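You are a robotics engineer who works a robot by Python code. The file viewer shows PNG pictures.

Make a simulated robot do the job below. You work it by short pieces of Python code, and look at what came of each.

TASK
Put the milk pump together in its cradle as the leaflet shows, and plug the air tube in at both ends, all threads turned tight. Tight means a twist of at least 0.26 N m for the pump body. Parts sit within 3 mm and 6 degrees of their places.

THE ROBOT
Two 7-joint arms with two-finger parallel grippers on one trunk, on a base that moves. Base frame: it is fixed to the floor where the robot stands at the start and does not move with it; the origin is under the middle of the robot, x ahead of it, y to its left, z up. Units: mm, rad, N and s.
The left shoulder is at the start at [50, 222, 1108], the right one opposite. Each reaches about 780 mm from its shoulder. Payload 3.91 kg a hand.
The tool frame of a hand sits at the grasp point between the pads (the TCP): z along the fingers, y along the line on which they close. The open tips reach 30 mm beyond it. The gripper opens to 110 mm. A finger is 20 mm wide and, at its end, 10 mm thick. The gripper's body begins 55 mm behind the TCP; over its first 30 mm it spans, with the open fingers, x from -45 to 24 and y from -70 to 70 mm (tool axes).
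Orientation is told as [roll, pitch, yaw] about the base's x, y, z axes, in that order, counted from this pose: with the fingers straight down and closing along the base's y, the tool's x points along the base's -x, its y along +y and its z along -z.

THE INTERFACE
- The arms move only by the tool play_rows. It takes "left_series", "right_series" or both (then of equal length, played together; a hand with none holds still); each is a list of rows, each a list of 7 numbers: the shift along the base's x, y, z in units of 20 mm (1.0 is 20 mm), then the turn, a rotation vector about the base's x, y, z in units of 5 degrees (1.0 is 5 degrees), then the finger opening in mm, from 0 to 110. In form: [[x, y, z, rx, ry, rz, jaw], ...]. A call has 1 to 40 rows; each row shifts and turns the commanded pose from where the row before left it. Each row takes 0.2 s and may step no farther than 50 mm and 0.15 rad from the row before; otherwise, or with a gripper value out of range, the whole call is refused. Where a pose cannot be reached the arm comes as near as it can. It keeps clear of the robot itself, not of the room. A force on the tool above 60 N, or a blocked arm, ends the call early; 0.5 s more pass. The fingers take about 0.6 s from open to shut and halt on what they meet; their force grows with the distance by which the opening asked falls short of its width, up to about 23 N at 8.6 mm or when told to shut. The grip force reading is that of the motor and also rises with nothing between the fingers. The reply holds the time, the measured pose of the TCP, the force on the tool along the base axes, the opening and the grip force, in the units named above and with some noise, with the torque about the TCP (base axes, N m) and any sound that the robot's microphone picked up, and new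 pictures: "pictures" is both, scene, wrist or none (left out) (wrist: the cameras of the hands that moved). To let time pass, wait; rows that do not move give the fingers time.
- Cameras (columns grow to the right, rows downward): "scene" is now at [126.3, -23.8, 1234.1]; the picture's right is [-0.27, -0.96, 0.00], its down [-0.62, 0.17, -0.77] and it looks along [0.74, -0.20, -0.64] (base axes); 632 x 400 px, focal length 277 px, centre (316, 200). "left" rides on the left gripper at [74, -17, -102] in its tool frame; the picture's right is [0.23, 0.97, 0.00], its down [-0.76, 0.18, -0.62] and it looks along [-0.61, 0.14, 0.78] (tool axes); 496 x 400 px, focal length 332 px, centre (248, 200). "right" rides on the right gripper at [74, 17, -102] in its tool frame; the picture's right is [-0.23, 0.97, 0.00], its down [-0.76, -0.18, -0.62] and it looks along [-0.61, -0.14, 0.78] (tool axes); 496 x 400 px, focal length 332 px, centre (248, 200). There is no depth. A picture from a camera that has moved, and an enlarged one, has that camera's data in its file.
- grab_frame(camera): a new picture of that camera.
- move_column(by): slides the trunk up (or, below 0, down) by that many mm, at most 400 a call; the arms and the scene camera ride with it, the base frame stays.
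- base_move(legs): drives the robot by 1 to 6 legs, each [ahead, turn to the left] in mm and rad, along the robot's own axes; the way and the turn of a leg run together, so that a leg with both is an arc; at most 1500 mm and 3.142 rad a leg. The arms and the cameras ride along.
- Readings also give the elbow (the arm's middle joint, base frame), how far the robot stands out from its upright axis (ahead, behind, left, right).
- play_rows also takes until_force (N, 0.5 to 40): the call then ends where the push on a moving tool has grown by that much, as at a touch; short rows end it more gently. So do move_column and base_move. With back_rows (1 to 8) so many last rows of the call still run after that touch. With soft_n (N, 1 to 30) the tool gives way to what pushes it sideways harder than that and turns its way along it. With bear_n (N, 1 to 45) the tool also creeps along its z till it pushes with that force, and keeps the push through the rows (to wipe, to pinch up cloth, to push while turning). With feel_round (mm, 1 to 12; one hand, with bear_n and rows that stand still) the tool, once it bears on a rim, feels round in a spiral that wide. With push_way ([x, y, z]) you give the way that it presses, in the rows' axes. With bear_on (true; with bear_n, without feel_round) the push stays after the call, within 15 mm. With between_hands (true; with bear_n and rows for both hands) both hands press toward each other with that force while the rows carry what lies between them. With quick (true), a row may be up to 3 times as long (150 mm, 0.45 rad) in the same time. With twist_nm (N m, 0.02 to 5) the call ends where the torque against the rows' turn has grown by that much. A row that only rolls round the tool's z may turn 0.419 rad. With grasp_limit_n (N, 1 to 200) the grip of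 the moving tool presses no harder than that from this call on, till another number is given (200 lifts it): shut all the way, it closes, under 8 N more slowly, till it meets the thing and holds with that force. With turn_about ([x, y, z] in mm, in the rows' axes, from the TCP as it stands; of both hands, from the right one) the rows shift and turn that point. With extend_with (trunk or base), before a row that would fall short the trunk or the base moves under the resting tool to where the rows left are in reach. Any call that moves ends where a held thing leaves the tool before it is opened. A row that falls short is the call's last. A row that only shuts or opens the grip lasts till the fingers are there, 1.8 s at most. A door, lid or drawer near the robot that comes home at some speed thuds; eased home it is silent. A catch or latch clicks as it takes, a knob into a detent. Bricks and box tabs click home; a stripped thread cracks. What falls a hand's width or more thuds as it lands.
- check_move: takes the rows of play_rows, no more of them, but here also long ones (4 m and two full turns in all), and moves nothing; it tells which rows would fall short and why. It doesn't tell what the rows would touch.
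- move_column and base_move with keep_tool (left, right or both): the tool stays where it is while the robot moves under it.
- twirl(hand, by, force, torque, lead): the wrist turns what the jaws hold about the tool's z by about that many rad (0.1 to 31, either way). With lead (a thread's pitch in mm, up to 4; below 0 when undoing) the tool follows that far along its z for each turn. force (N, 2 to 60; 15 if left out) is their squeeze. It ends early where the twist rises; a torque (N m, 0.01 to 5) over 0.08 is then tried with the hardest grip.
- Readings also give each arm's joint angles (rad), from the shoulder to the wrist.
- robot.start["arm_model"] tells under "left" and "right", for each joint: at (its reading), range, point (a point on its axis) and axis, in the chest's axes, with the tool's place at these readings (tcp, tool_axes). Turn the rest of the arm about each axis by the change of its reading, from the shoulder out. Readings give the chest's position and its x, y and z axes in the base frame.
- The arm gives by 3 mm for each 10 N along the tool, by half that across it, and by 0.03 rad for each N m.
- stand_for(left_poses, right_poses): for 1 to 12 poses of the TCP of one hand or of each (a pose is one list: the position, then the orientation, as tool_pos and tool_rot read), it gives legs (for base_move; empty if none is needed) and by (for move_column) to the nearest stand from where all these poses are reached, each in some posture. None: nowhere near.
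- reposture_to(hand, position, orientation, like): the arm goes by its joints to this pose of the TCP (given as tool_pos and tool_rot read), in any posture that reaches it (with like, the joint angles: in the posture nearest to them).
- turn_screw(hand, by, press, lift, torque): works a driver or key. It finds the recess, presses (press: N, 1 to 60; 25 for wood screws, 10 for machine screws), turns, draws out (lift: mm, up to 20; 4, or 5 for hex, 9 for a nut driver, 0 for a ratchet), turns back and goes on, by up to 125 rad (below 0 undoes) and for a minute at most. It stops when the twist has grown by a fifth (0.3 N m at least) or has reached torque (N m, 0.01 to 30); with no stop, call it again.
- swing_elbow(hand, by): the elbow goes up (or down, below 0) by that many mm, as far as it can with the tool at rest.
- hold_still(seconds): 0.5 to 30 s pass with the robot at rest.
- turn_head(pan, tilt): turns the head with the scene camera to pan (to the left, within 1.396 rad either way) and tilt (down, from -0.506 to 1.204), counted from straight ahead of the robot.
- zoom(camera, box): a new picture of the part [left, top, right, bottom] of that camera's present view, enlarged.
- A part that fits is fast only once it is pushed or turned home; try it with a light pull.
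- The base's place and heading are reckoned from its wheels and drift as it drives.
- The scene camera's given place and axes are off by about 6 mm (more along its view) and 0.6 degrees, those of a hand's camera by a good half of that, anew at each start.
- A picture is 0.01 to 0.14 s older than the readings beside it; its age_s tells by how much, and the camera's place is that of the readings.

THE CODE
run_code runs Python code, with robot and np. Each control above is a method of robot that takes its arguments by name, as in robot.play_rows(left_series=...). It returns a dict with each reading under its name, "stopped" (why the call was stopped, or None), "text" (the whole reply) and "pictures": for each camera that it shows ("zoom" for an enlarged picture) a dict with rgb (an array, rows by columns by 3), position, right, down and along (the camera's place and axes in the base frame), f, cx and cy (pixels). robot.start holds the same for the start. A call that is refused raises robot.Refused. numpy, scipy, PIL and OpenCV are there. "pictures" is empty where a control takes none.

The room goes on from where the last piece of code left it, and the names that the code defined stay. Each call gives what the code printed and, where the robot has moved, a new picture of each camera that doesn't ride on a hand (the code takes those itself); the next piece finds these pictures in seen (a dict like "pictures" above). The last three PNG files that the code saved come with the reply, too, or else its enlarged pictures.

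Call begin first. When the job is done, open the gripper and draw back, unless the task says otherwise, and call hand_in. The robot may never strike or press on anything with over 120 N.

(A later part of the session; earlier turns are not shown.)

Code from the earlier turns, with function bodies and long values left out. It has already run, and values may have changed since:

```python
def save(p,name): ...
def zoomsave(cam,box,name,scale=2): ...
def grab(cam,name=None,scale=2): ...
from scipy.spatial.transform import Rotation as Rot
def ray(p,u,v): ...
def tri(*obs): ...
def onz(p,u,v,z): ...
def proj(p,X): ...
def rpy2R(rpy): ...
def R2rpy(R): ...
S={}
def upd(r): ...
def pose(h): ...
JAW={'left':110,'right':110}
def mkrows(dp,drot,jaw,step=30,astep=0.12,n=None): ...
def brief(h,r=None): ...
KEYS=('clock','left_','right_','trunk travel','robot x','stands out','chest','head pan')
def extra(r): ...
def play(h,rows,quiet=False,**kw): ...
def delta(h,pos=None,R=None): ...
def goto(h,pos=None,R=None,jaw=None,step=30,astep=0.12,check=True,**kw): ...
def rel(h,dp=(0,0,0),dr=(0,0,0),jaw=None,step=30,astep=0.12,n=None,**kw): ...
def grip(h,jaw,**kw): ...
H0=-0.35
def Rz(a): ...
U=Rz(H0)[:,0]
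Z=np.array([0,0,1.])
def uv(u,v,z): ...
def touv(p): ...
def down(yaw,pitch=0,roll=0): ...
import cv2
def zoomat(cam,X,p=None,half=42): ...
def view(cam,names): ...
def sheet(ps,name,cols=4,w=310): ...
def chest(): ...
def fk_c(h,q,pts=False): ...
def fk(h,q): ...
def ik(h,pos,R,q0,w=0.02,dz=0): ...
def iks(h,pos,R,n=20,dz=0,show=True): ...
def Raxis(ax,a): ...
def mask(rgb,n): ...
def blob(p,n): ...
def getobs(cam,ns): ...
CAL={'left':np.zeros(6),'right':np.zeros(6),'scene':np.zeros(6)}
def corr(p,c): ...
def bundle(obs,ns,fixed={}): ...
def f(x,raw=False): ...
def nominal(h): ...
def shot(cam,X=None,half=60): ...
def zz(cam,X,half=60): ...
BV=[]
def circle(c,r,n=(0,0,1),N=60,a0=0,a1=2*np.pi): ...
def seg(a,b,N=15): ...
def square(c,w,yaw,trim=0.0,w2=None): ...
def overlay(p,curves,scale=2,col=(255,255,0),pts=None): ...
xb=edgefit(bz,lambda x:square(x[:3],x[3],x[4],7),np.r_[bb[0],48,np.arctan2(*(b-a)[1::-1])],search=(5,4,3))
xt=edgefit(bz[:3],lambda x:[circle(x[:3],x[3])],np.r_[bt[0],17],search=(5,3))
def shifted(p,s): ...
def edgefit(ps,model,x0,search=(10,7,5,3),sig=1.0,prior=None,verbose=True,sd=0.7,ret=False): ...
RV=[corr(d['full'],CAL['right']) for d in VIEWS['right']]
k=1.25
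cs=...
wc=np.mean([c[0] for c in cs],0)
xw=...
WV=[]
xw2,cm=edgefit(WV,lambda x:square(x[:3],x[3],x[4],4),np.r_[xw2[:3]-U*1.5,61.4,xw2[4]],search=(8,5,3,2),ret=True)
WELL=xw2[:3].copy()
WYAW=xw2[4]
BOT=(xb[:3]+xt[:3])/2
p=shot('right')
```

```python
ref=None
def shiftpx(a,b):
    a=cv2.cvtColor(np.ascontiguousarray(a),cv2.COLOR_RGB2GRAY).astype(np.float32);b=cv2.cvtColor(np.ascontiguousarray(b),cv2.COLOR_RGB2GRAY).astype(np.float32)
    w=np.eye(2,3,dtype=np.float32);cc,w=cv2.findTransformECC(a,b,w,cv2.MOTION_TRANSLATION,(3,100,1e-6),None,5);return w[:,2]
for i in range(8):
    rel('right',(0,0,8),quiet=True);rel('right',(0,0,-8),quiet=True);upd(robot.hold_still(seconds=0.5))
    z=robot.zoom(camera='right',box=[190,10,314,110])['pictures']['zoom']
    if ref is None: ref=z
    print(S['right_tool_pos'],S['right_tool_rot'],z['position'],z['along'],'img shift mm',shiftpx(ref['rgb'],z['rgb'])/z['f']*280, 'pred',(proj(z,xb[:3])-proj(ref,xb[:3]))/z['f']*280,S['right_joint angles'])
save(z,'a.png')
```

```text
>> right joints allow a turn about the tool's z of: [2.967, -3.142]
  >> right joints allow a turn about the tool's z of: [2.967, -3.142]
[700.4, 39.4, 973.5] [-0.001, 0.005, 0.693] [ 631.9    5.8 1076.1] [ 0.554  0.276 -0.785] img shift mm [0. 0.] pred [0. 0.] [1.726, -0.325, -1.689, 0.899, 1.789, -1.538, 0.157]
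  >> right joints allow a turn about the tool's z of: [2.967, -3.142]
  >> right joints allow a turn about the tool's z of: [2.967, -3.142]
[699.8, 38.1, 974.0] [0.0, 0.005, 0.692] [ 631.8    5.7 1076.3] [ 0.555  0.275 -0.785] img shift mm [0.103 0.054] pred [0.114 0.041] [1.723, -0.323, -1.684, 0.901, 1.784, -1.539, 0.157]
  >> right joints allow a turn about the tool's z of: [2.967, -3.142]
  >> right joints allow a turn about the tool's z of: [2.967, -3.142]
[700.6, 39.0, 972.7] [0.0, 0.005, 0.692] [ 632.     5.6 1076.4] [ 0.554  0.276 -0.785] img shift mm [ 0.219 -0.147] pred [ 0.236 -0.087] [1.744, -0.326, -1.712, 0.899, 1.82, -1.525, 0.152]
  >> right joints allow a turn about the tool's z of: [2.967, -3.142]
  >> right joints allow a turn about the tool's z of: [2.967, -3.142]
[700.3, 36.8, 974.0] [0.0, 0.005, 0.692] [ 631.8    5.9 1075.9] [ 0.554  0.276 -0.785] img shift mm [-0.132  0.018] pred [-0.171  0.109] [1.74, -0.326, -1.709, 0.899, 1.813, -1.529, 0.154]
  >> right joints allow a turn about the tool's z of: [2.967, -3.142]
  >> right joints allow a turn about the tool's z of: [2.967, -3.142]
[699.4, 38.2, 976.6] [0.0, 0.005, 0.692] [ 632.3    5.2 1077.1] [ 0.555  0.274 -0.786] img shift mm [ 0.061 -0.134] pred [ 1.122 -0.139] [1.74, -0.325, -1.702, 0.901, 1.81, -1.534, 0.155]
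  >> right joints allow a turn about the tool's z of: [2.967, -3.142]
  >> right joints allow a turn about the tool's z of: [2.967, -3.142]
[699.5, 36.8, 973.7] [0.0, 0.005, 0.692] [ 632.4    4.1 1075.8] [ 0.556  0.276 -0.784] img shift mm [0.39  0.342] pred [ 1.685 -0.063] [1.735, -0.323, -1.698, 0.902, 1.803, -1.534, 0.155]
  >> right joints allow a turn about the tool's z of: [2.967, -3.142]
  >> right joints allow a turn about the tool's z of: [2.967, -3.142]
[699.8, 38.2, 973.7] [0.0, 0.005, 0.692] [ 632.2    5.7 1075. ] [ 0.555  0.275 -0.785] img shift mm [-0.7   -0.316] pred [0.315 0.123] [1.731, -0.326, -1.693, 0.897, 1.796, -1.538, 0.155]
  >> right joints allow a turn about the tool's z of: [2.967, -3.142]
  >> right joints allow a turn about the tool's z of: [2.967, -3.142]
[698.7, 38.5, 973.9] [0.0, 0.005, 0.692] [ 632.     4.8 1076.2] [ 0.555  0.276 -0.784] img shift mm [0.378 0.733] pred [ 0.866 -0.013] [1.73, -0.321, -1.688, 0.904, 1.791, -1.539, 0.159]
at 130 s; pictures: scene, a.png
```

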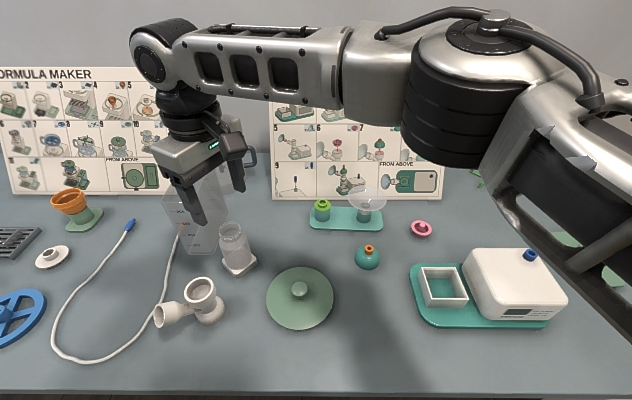

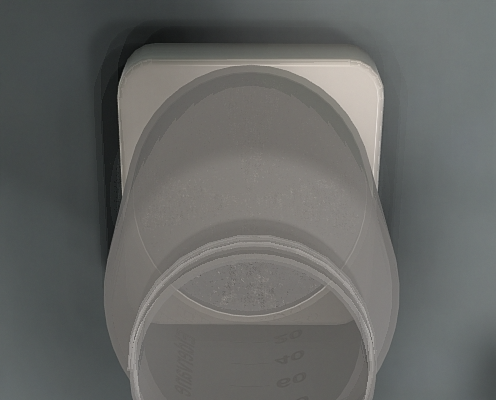

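```python
EST={}
def resetest(h):
    p,R=np.array(S[h+'_tool_pos'],float),rpy2R(S[h+'_tool_rot']);EST[h]=dict(p=p,R=R,P=0.64,last=p.copy())
def fuse(h):
    e=EST[h];m=np.array(S[h+'_tool_pos'],float);Rm=rpy2R(S[h+'_tool_rot'])
    if np.linalg.norm(m-e['p'])>5 or Rot.from_matrix(Rm@e['R'].T).magnitude()>0.04: resetest(h);return
    if np.linalg.norm(m-e['last'])>0.25:
        K=e['P']/(e['P']+0.64);e['p']=e['p']+K*(m-e['p']);e['P']*=1-K;e['last']=m
    e['R']=Rot.from_rotvec(0.5*Rot.from_matrix(Rm@e['R'].T).as_rotvec()).as_matrix()@e['R']
def pose(h): return EST[h]['p'].copy(),EST[h]['R'].copy()
def play(h,rows,quiet=False,**kw):
    r=None
    for i in range(0,len(rows),40):
        rr=rows[i:i+40]
        r=upd(robot.play_rows(**{h+'_series':rr},**kw))
        t=[l for l in r['text'].split('\n') if not l.startswith(KEYS) and (not quiet or 'joints allow' not in l)]
        if t: print('  >>',' | '.join(t))
        if r['stopped'] or any(k in kw for k in('bear_n','soft_n','turn_about','extend_with')): resetest(h)
        else:
            e=EST[h];L=0
            for w in rr:
                e['p']=e['p']+20*np.array(w[:3]);e['R']=Rot.from_rotvec(np.radians(5*np.array(w[3:6]))).as_matrix()@e['R'];L+=20*np.linalg.norm(w[:3])
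            e['P']+=0.01+(L/400)**2;fuse(h)
        if r['stopped']: break
    JAW[h]=rows[-1][6]
    if not quiet: brief(h)
    return r
def jig(h,n=4,d=(0,0,4)):
    for i in range(n):
        rel(h,d,quiet=True);rel(h,-np.array(d),quiet=True)
def brief(h,r=None):
    print(h,'uvz',touv(EST[h]['p']).round(1),'rot',np.array(S[h+'_tool_rot']),'F',np.array(S[h+'_contact_force']),'T',np.array(S[h+'_wrist_torque']),'gap',S[h+'_finger_gap'],'grip',S[h+'_grasp_force'],'stop',S.get('stopped'))
MOUNT={'right':nominal('right')}
MOUNT['left']=(MOUNT['right'][0]*[1,-1,1],MOUNT['right'][1]*np.array([[-1,1,1],[1,-1,-1],[-1,1,1]]))
def usepose(cam,p):
    if cam=='scene' or p is None: return p
    pp,R=pose(cam);t,B=MOUNT[cam];q=dict(p);e=EST[cam];K=e['P']/(e['P']+0.5)
    q['position']=(1-K)*(pp+R@t)+K*p['position'];return q
def shot(cam):
    upd(robot.hold_still(seconds=0.5))
    if cam!='scene': fuse(cam)
    return corr(usepose(cam,grab(cam)),CAL[cam])
def zz(cam,X,half=60):
    z=zoomat(cam,X,None,half);return corr(usepose(cam,z),CAL[cam]) if z is not None else None
resetest('left');resetest('right');jig('right');brief('right')
shot('right');z=zz('right',xb[:3]+Z*40,75)
xb2=edgefit([z],lambda x:square([x[0],x[1],794.7],x[2],x[3],7),np.r_[xb[:2]+[-1,1.5],49.6,xb[4]],search=(6,4,3),sd=0.01)
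print(touv(np.r_[xb2[:2],0]),touv(xb[:3]))
sheet([overlay(z,square([*xb2[:2],794.7],xb2[2],xb2[3])+[circle([*xb2[:2],884],17.5)])],'a.png',1,992)
```

```text
right uvz [644.4 275.5 974.3] rot [0.    0.005 0.692] F [-0.1 -0.1  0.4] T [-0.02  0.03 -0.04] gap 75.7 grip 0.2 stop None
fit [699.134  39.656  49.422   2.031] median res px 0.14 n 36 shifts [ 0. -0.]
[643.149 276.983   0.   ] [644.742 275.266 794.671]
at 135 s; pictures: scene, a.png
```

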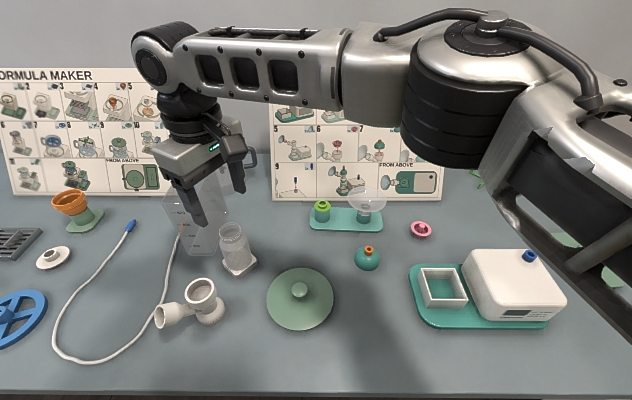

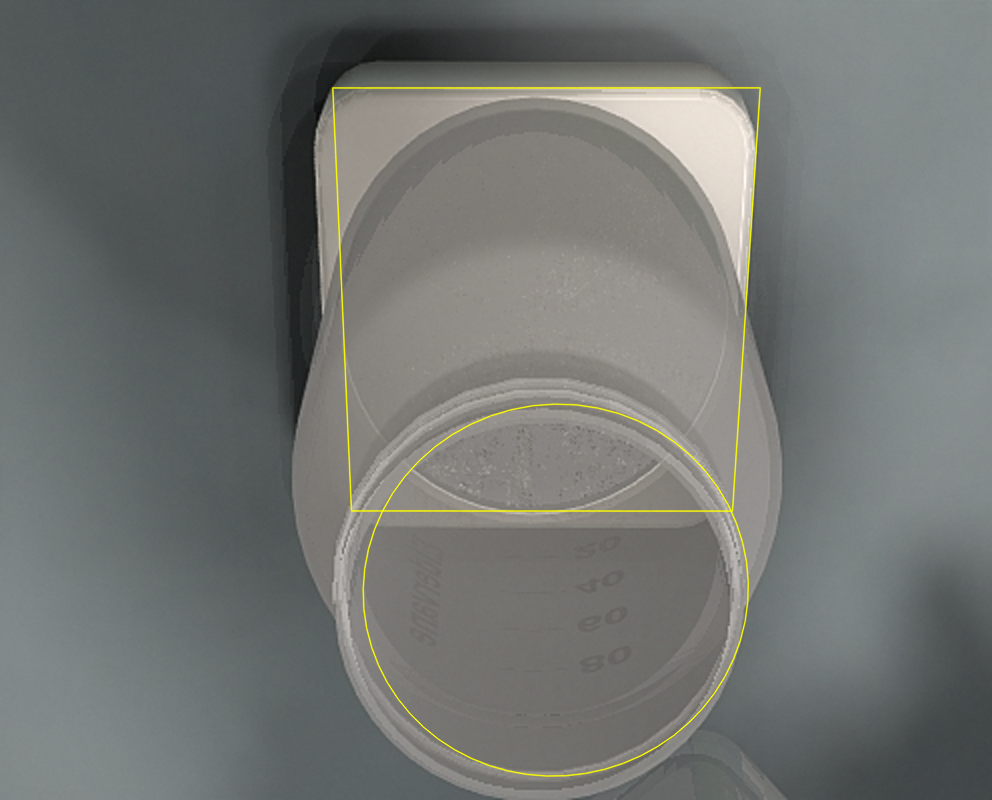

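```python
BOT=uv(645,276.3,0)
goto('right',BOT+Z*935,down(H0+1.05),jaw=74,quiet=True)
r=goto('right',BOT+Z*866,down(H0+1.05),step=8,until_force=4)
if not r['stopped']:
    grip('right',0,grasp_limit_n=18)
p=shot('right');sheet([p],'a.png',1,992)
zoomsave('scene',[130,130,330,300],'b.png')
```

```text
>> right joints allow a turn about the tool's z of: [2.793, -3.142]
right uvz [645.  276.5 865.8] rot [ 0.002 -0.001  0.703] F [ 0.1  0.3 -0.3] T [ 0.01  0.01 -0.01] gap 74.2 grip 0.1 stop None
  >> right joints allow a turn about the tool's z of: [2.793, -3.142]
right uvz [645.  276.6 865.7] rot [ 0.001 -0.001  0.703] F [-0.3  0.4  1.2] T [0.01 0.01 0.02] gap 47.8 grip 18.3 stop None
at 141 s; pictures: scene, a.png, b.png
```

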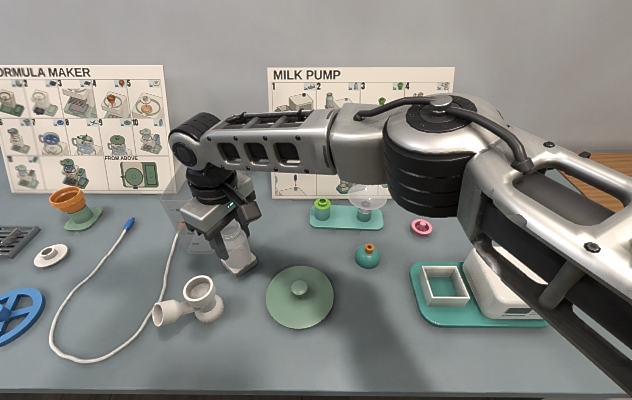

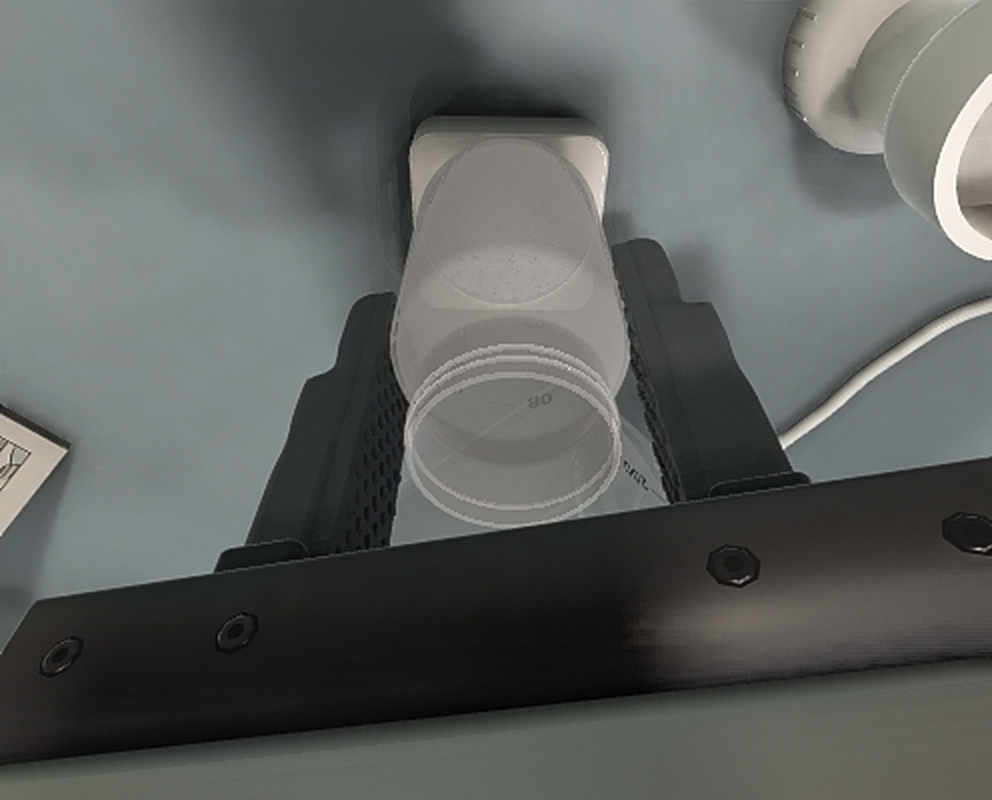

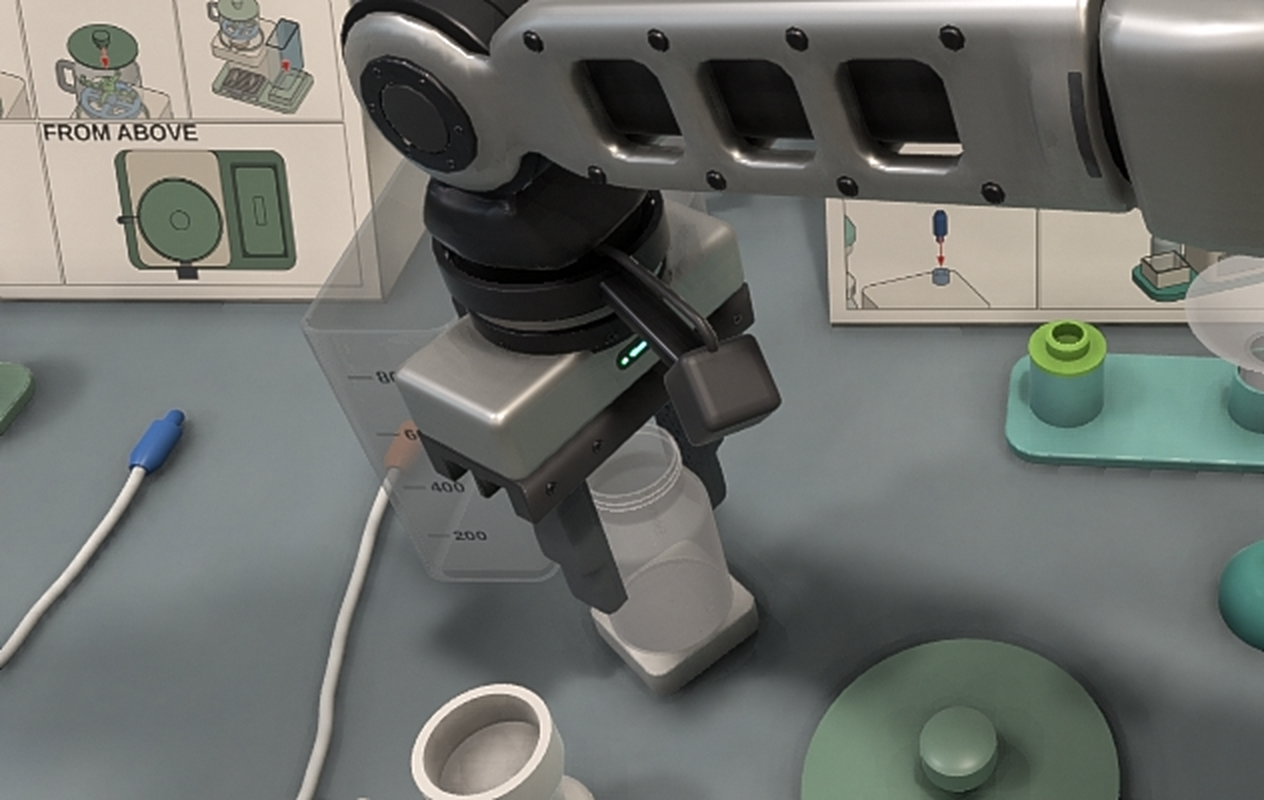

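```python
Pg,Rg=pose('right')
rel('right',(0,0,20),step=10,quiet=True)
rel('right',uv(-10,-30,70),step=15,quiet=True)
footyaw_rel=(2.025-np.pi/2)-(H0+1.05)
yaw_place=WYAW+np.pi/2-footyaw_rel;print(footyaw_rel,yaw_place-H0)
goto('right',np.r_[WELL[:2],960],down(yaw_place),step=25)
goto('right',np.r_[WELL[:2],925],down(yaw_place),step=15);jig('right',3)
shot('right');Pt,Rt=pose('right')
z=zz('right',Pt-Z*50,95)
zb=Pt[2]-(Pg[2]-794.7)
sheet([overlay(z,square([*Pt[:2],zb],50,WYAW)+[circle([*Pt[:2],zb],24),circle([*Pt[:2],zb+89],17.5)]+square(WELL,61.4,WYAW))],'a.png',1,1240)
```

```text
-0.2457963267948967 1.8020693510279528
  >> right joints allow a turn about the tool's z of: [3.665, -2.269]
right uvz [575.8 -93.1 959.9] rot [-0.005 -0.003  1.454] F [0.1 0.  0.4] T [ 0.04  0.02 -0.01] gap 47.8 grip 18.0 stop None
  >> right joints allow a turn about the tool's z of: [3.665, -2.269]
right uvz [577.  -92.7 924.8] rot [-0.004  0.002  1.451] F [ 0.1  0.  -0.6] T [ 0.02 -0.04  0.03] gap 47.8 grip 18.0 stop None
at 152 s; pictures: scene, a.png
```

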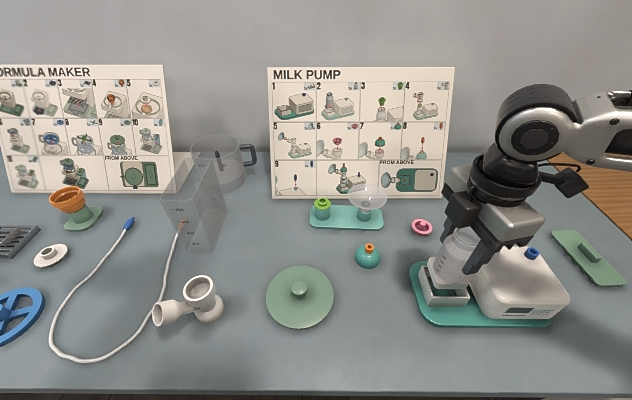

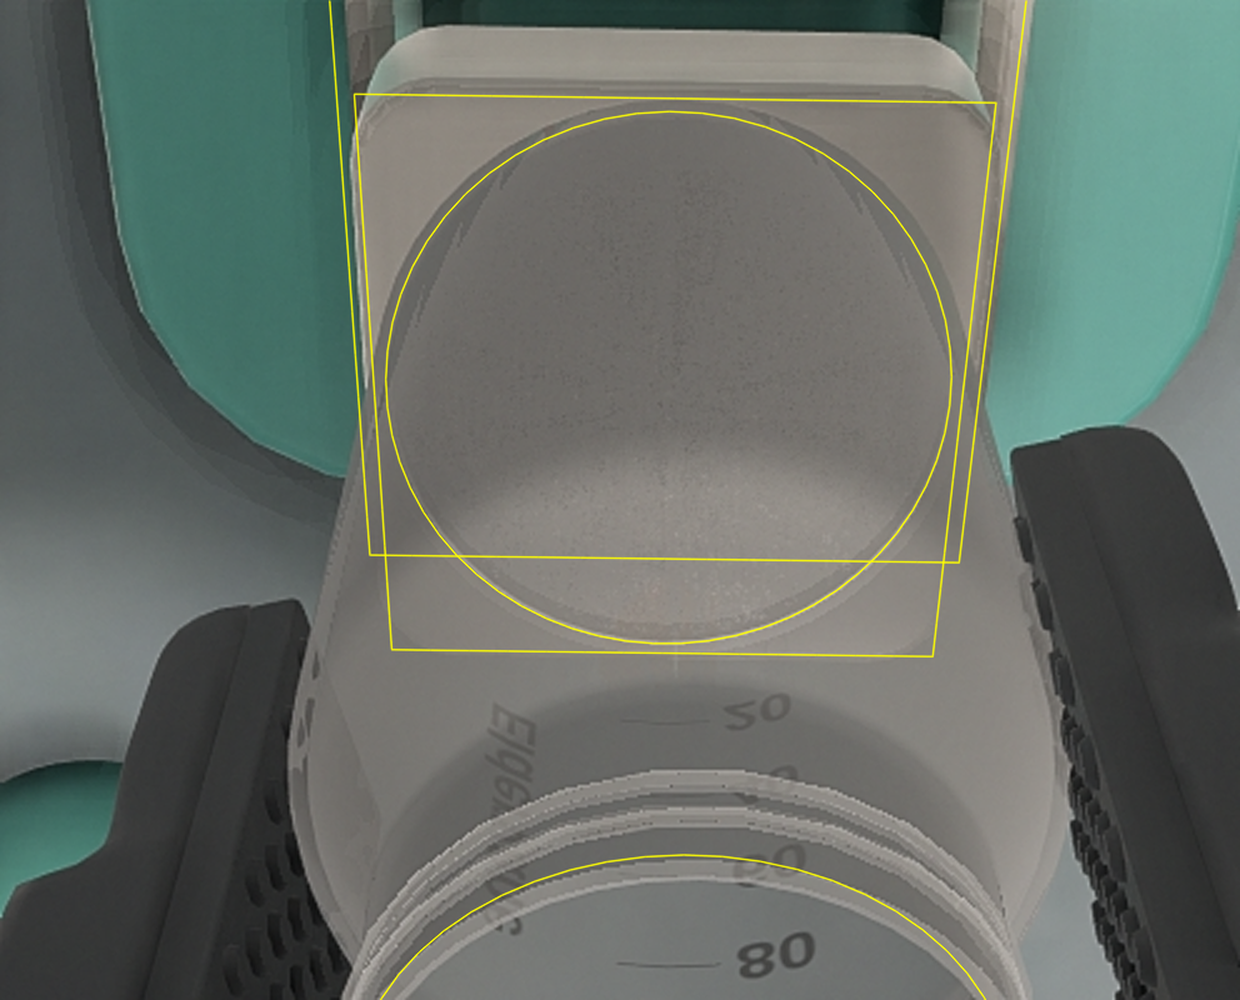

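```python
r=goto('right',uv(576.5,-93,900),down(yaw_place),step=4,until_force=4)
if not r['stopped']: r=rel('right',(0,0,-30),step=3,until_force=4)
p=shot('right');sheet([p],'a.png',1,992)
zoomsave('scene',[380,200,540,340],'b.png')
```

```text
>> right joints allow a turn about the tool's z of: [3.665, -2.269] | stopped in row 7 (right hand): the force on the tool changed by as much as was asked; the commanded pose now lies on the row's line, as far along as the tool got
right uvz [576.9 -92.3 906.7] rot [-0.003  0.011  1.452] F [-0.2 -1.3  0.4] T [-0.11  0.04  0.01] gap 47.8 grip 18.6 stop stopped in row 7 (right hand): the force on the tool changed by as much as was asked; the commanded pose now lies on the row's line, as far along as the tool got
at 154 s; pictures: scene, a.png, b.png
```

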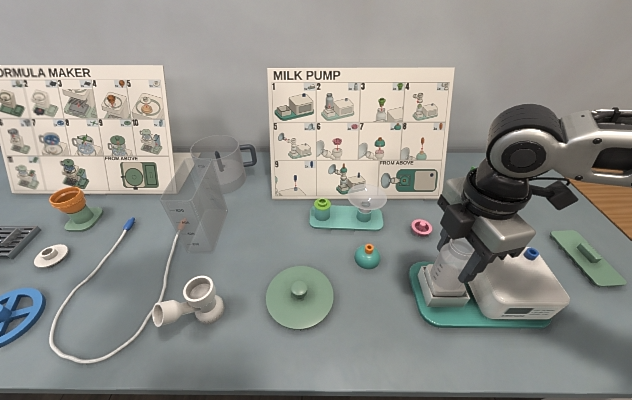

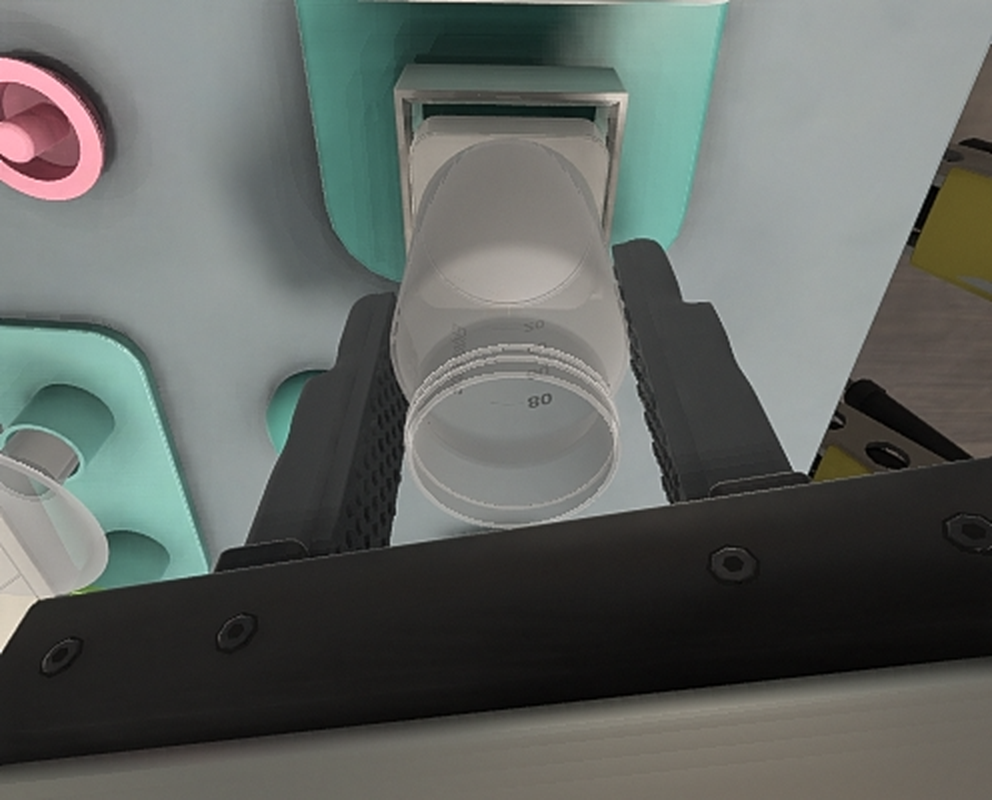

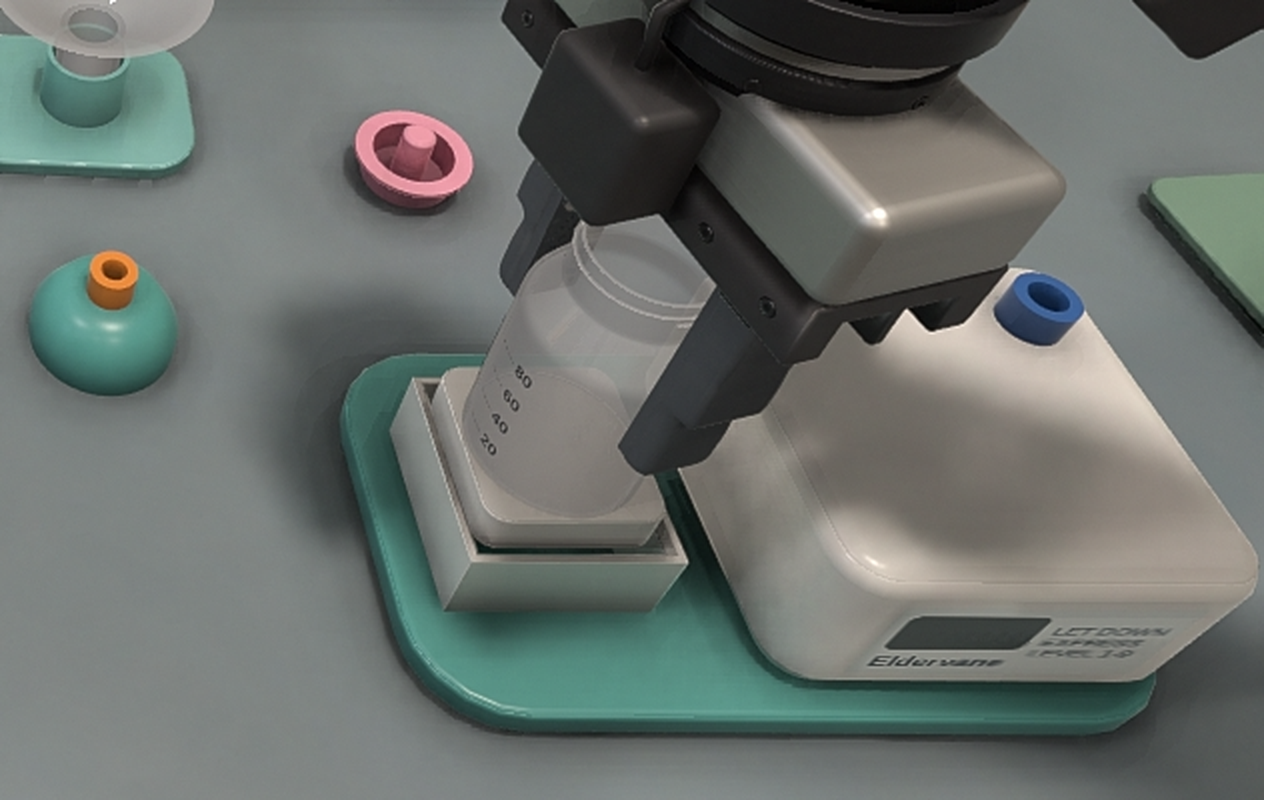

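```python
rel('right',uv(0,-1.5,0))
r=rel('right',(0,0,-34),step=3,until_force=5)
p=shot('right');brief('right');sheet([p],'a.png',1,992)
```

```text
>> right joints allow a turn about the tool's z of: [3.665, -2.269]
right uvz [576.4 -93.5 907. ] rot [-0.003  0.013  1.454] F [-0.7 -0.9  0. ] T [-0.09  0.05  0.02] gap 47.8 grip 17.9 stop None
  >> right joints allow a turn about the tool's z of: [3.665, -2.269] | stopped in row 12 (right hand): the force on the tool changed by as much as was asked; the commanded pose now lies on the row's line, as far along as the tool got
right uvz [577.  -93.6 879.7] rot [-0.001  0.008  1.455] F [-1.1 -0.9  0.9] T [0.01 0.05 0.  ] gap 47.8 grip 19.0 stop stopped in row 12 (right hand): the force on the tool changed by as much as was asked; the commanded pose now lies on the row's line, as far along as the tool got
right uvz [577.  -93.6 879.7] rot [-0.001  0.008  1.455] F [-1.1 -1.1  0. ] T [-0.01 -0.01  0.  ] gap 47.8 grip 18.2 stop None
at 158 s; pictures: scene, a.png
```

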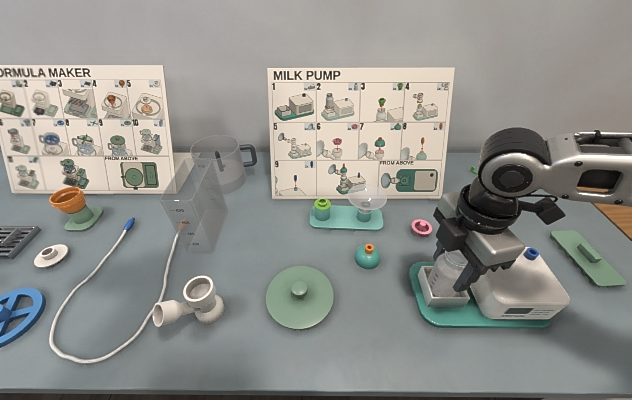

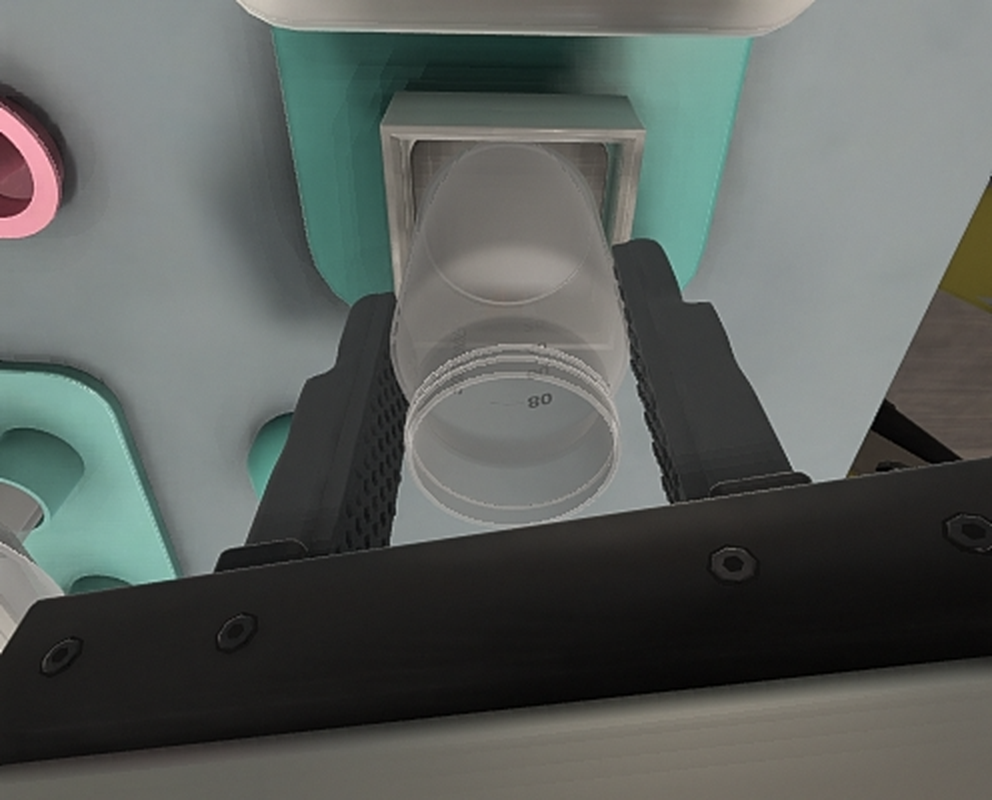

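```python
r=rel('right',uv(-0.3,-0.7,-5),step=1,until_force=8)
grip('right',70)
rel('right',(0,0,75),step=15,quiet=True)
NECK=uv(576.5,-94.3,898)
NV=[]
for (u,v,z,yaw) in [(565,-150,975,1.6),(520,-95,975,0.2),(585,-40,980,-1.3)]:
    goto('right',uv(u,v,z),down(H0+yaw),quiet=True);jig('right',2)
    shot('right');NV.append(zz('right',NECK,65))
VV=[]
for (u,v,z,yaw) in [(700,110,930,0.2),(740,60,960,1.2),(720,170,930,-0.7)]:
    goto('right',uv(u,v,z),down(H0+yaw),quiet=True);jig('right',2)
    shot('right');VV.append(zz('right',uv(772,108,815),60))
sheet([overlay(p,[circle(NECK,17.5)]) for p in NV],'a.png',2,620);sheet(VV,'b.png',2,620)
```

```text
>> right joints allow a turn about the tool's z of: [3.665, -2.269] | stopped in row 6 (right hand): the force on the tool changed by as much as was asked; the commanded pose now lies on the row's line, as far along as the tool got
right uvz [576.9 -93.8 879.7] rot [0.    0.006 1.455] F [-0.1 -2.1  1.5] T [-0.09  0.03  0.05] gap 47.8 grip 18.6 stop stopped in row 6 (right hand): the force on the tool changed by as much as was asked; the commanded pose now lies on the row's line, as far along as the tool got
  >> right joints allow a turn about the tool's z of: [3.665, -2.269]
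right uvz [576.7 -93.4 879.4] rot [0.    0.006 1.455] F [-0.4  0.1 -0.6] T [ 0.    0.02 -0.01] gap 69.5 grip 0.1 stop None
at 194 s; pictures: scene, a.png, b.png
```

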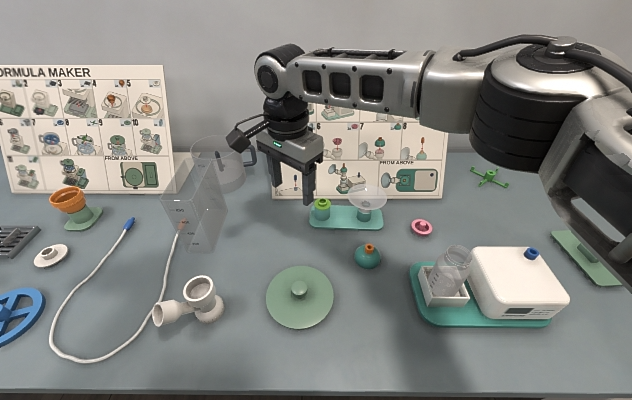

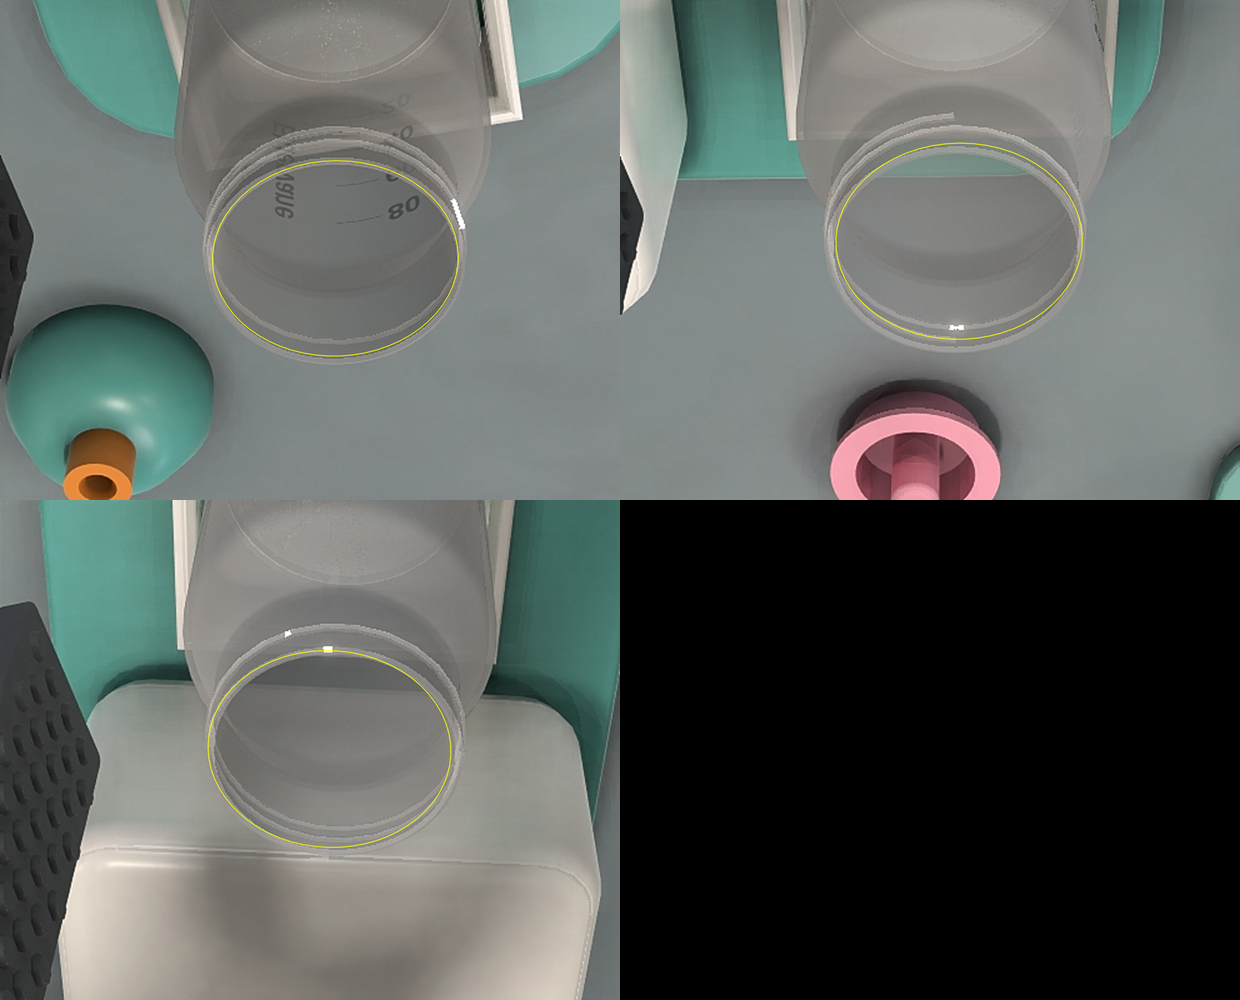

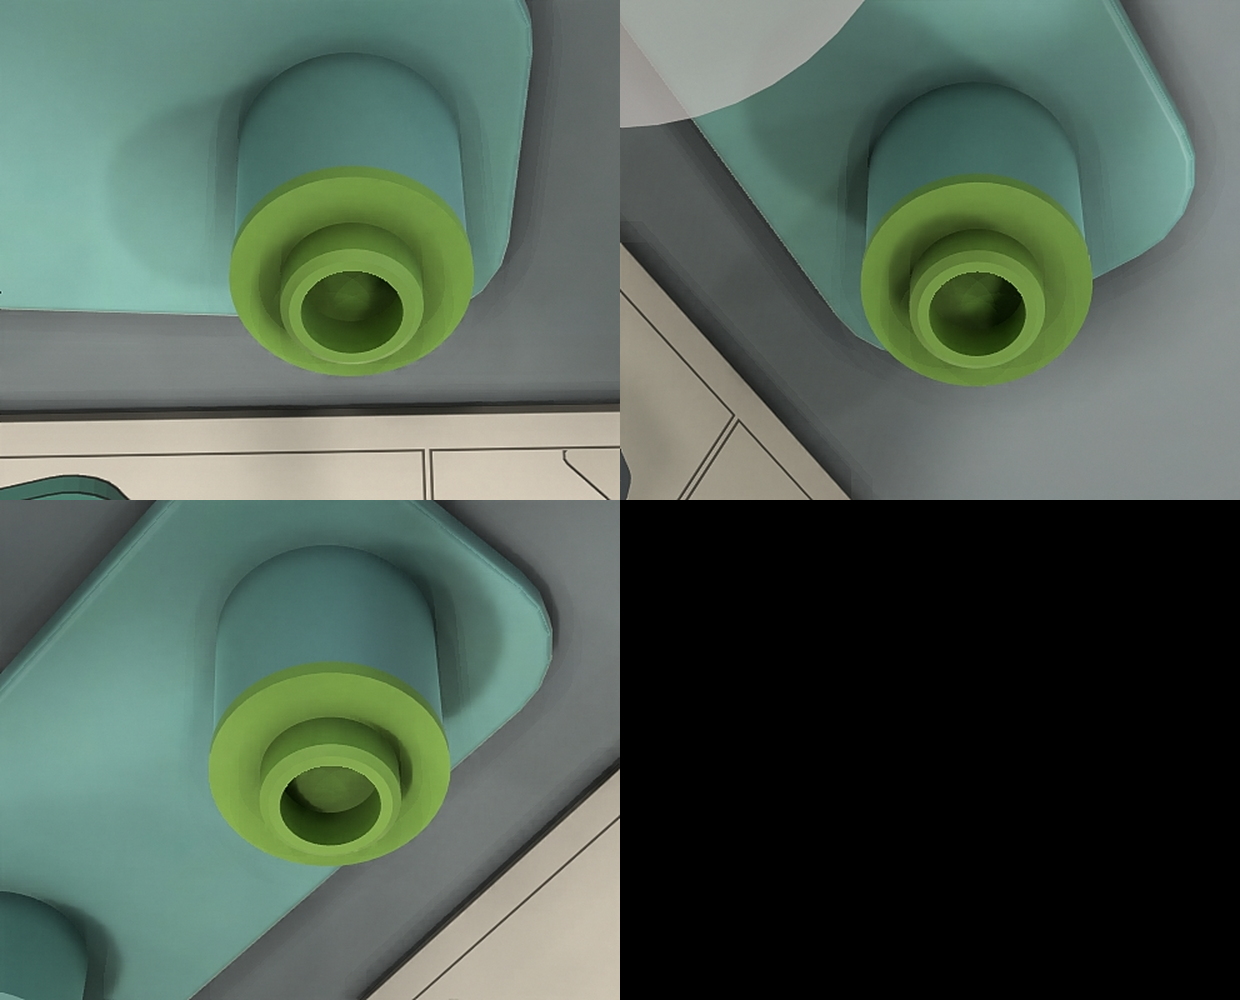

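```python
k=1.25
vt=tri((VV[0],352/k,311/k),(VV[1],357/k,314/k),(VV[2],330/k,306/k));print(vt,touv(vt[0]))
vf=tri((VV[0],351/k,276/k),(VV[1],356/k,284/k),(VV[2],330/k,268/k));print(vf,touv(vf[0]))
xv,cm=edgefit(VV,lambda x:[circle(x[:3],x[3]),circle(x[:3],x[4]),circle([x[0],x[1],x[5]],x[6])],np.r_[vt[0],7,10,vf[0][2],17],search=(6,4,3),ret=True)
print(touv(xv[:3]))
sheet([overlay(p,[circle(xv[:3],xv[3]),circle(xv[:3],xv[4]),circle([xv[0],xv[1],xv[5]],xv[6]),circle([xv[0],xv[1],xv[5]-2],xv[6]),circle([xv[0],xv[1],786],xv[6])]) for p in cm],'a.png',2,620)
nt=tri((NV[0],336/k,256/k),(NV[1],336/k,243/k),(NV[2],335/k,251/k));print(nt,touv(nt[0]))
```

```text
(array([ 760.768, -160.57 ,  832.293]), [0.3, 0.1, 0.2]) [769.704 110.03  832.293]
(array([ 760.925, -160.561,  823.06 ]), [0.5, 0.2, 0.3]) [769.848 110.093 823.06 ]
fit [ 761.814 -161.376  830.927    7.52    10.501  821.371   17.54 ] median res px 0.81 n 418 shifts [-0.2 -0.2 -1.4 -0.2  0.7  0.2]
[770.963 109.632 830.927]
(array([ 509.376, -286.718,  896.784]), [0.5, 0.1, 0.4]) [576.809 -94.671 896.784]
at 194 s; pictures: a.png
```

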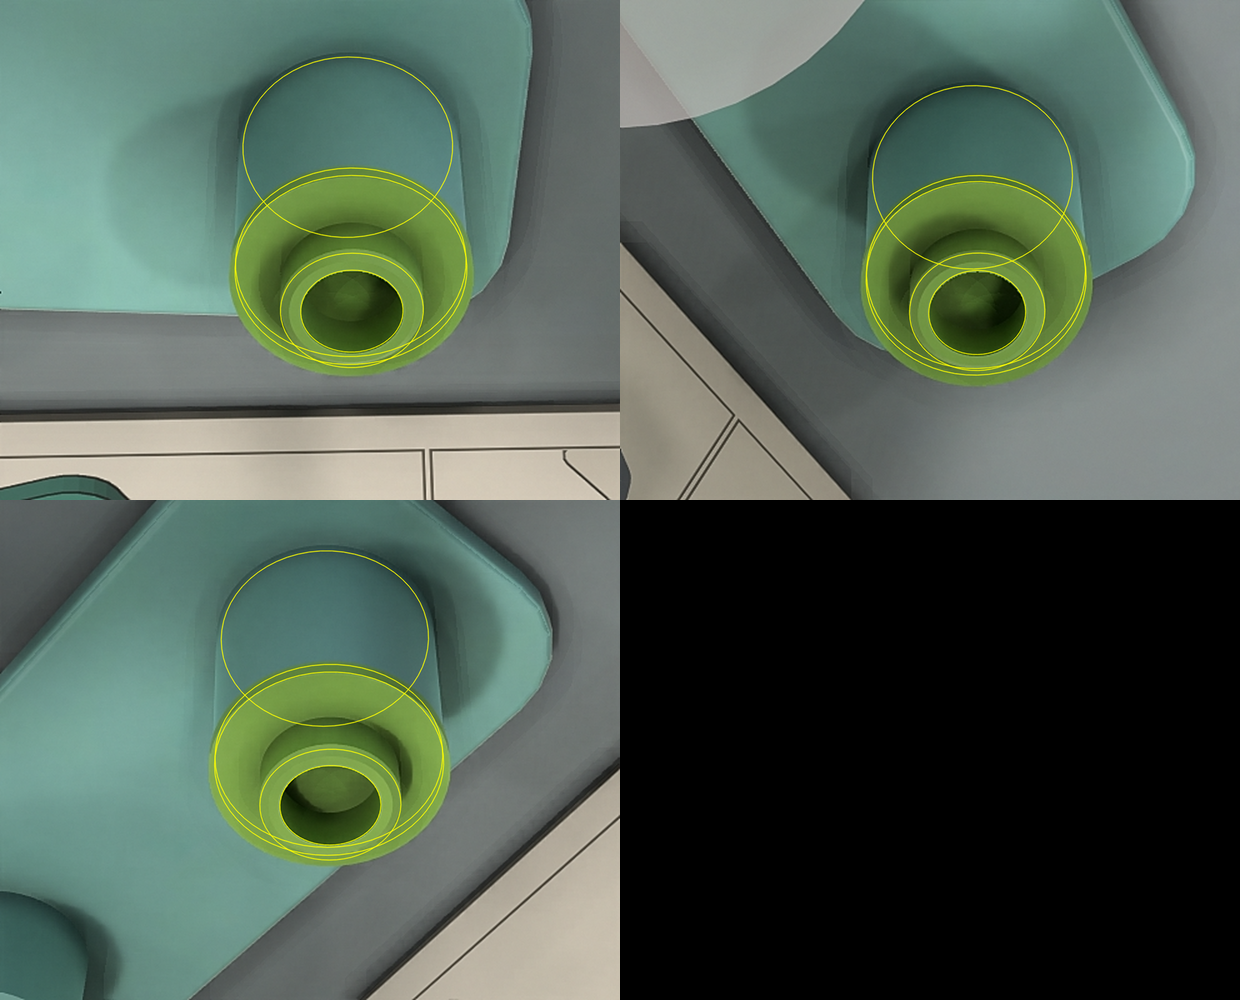

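```python
VAL=uv(770.2,109.9,0)
goto('right',VAL+Z*900,down(H0),jaw=29,quiet=True)
goto('right',VAL+Z*868,down(H0),step=10,quiet=True);jig('right',2)
goto('right',VAL+Z*866,down(H0))
p=shot('right');sheet([p],'a.png',1,992)
r=rel('right',(0,0,-16),step=1,until_force=2)
p=shot('right');sheet([p],'b.png',1,992)
```

```text
>> right joints allow a turn about the tool's z of: [2.269, -3.665]
right uvz [770.3 109.7 866. ] rot [ 0.005  0.002 -0.347] F [ 0.1  0.4 -0.3] T [-0.03 -0.01 -0.02] gap 29.9 grip 0.1 stop None
  >> right joints allow a turn about the tool's z of: [2.269, -3.665] | stopped in row 14 (right hand): the force on the tool changed by as much as was asked; the commanded pose now lies on the row's line, as far along as the tool got
right uvz [770.7 110.6 855. ] rot [ 0.005  0.002 -0.347] F [ 0.1 -0.8  0.7] T [-0.03  0.03 -0.02] gap 29.9 grip 0.1 stop stopped in row 14 (right hand): the force on the tool changed by as much as was asked; the commanded pose now lies on the row's line, as far along as the tool got
at 204 s; pictures: scene, a.png, b.png
```

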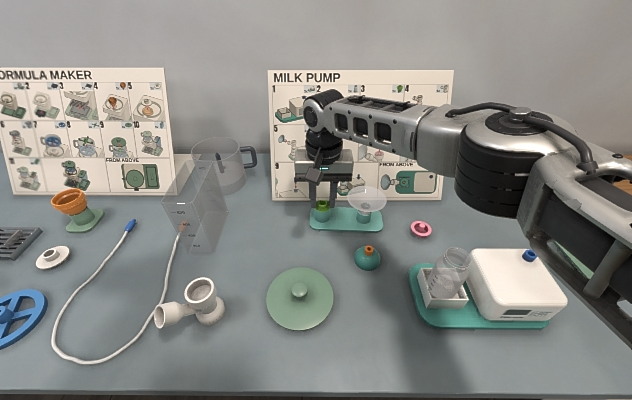

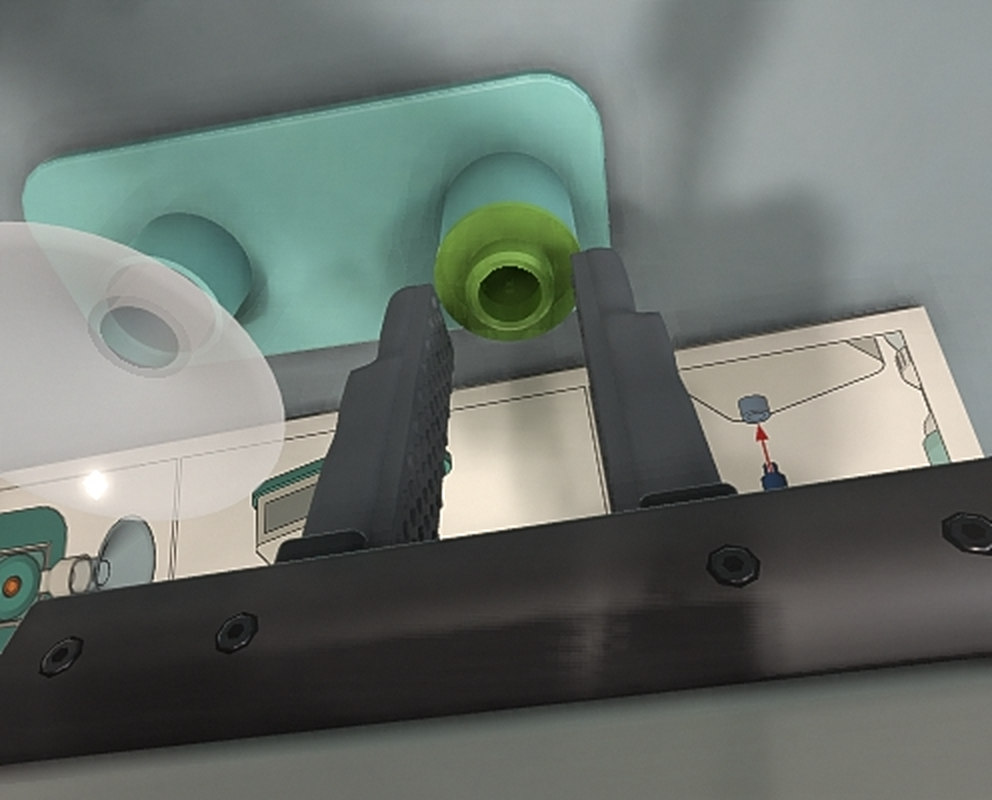

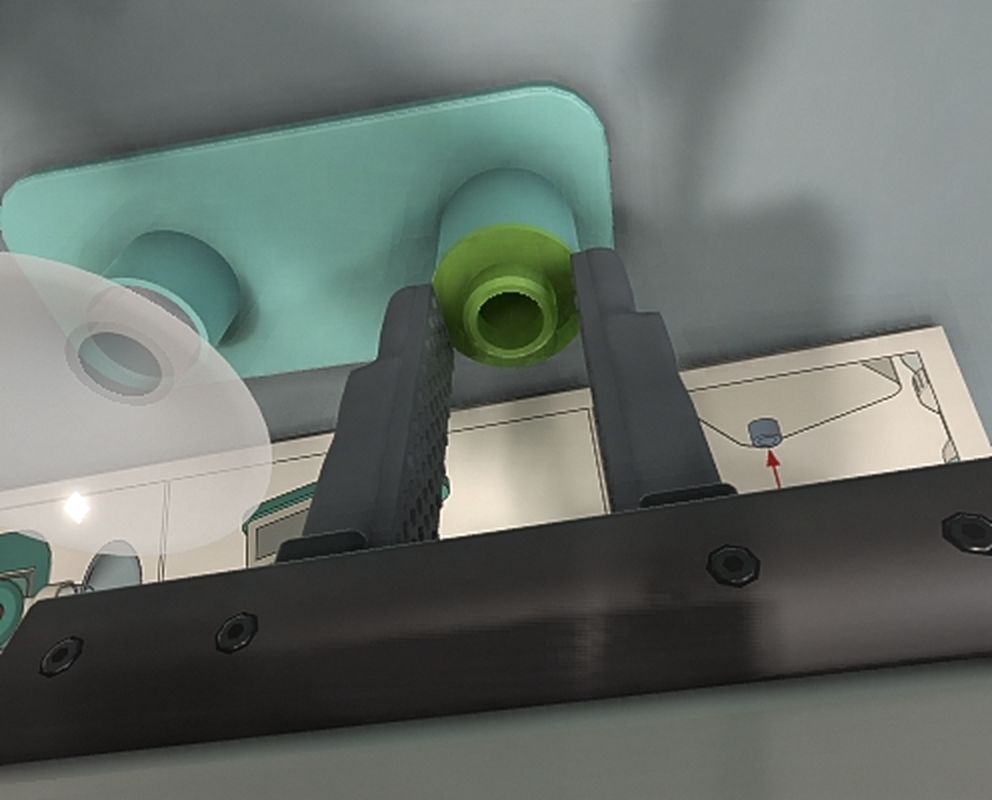

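```python
rel('right',(0,0,0.6),quiet=True)
grip('right',0,grasp_limit_n=12)
Pg,Rg=pose('right')
rel('right',(0,0,15),step=3);rel('right',(0,0,45),step=10)
p=shot('right');sheet([p],'a.png',1,992)
ps=shot('scene');Pt,Rt=pose('right');z=zz('scene',Pt-Z*40,50);sheet([z],'b.png',1,1264)
```

```text
>> right joints allow a turn about the tool's z of: [2.269, -3.665]
right uvz [770.7 110.6 855.6] rot [ 0.005  0.002 -0.347] F [ 0.2 -0.5  1. ] T [-0.01  0.03  0.01] gap 20.3 grip 11.0 stop None
  >> right joints allow a turn about the tool's z of: [2.269, -3.665]
right uvz [771.1 109.7 870.4] rot [ 0.005  0.002 -0.347] F [0.7 0.4 0. ] T [-0.02  0.01 -0.03] gap 20.3 grip 10.9 stop None
  >> right joints allow a turn about the tool's z of: [2.269, -3.665]
right uvz [770.9 109.8 915.3] rot [ 0.005  0.002 -0.347] F [-0.7  0.3 -0.4] T [-0.02  0.02  0.02] gap 20.3 grip 10.5 stop None
at 209 s; pictures: scene, a.png, b.png
```

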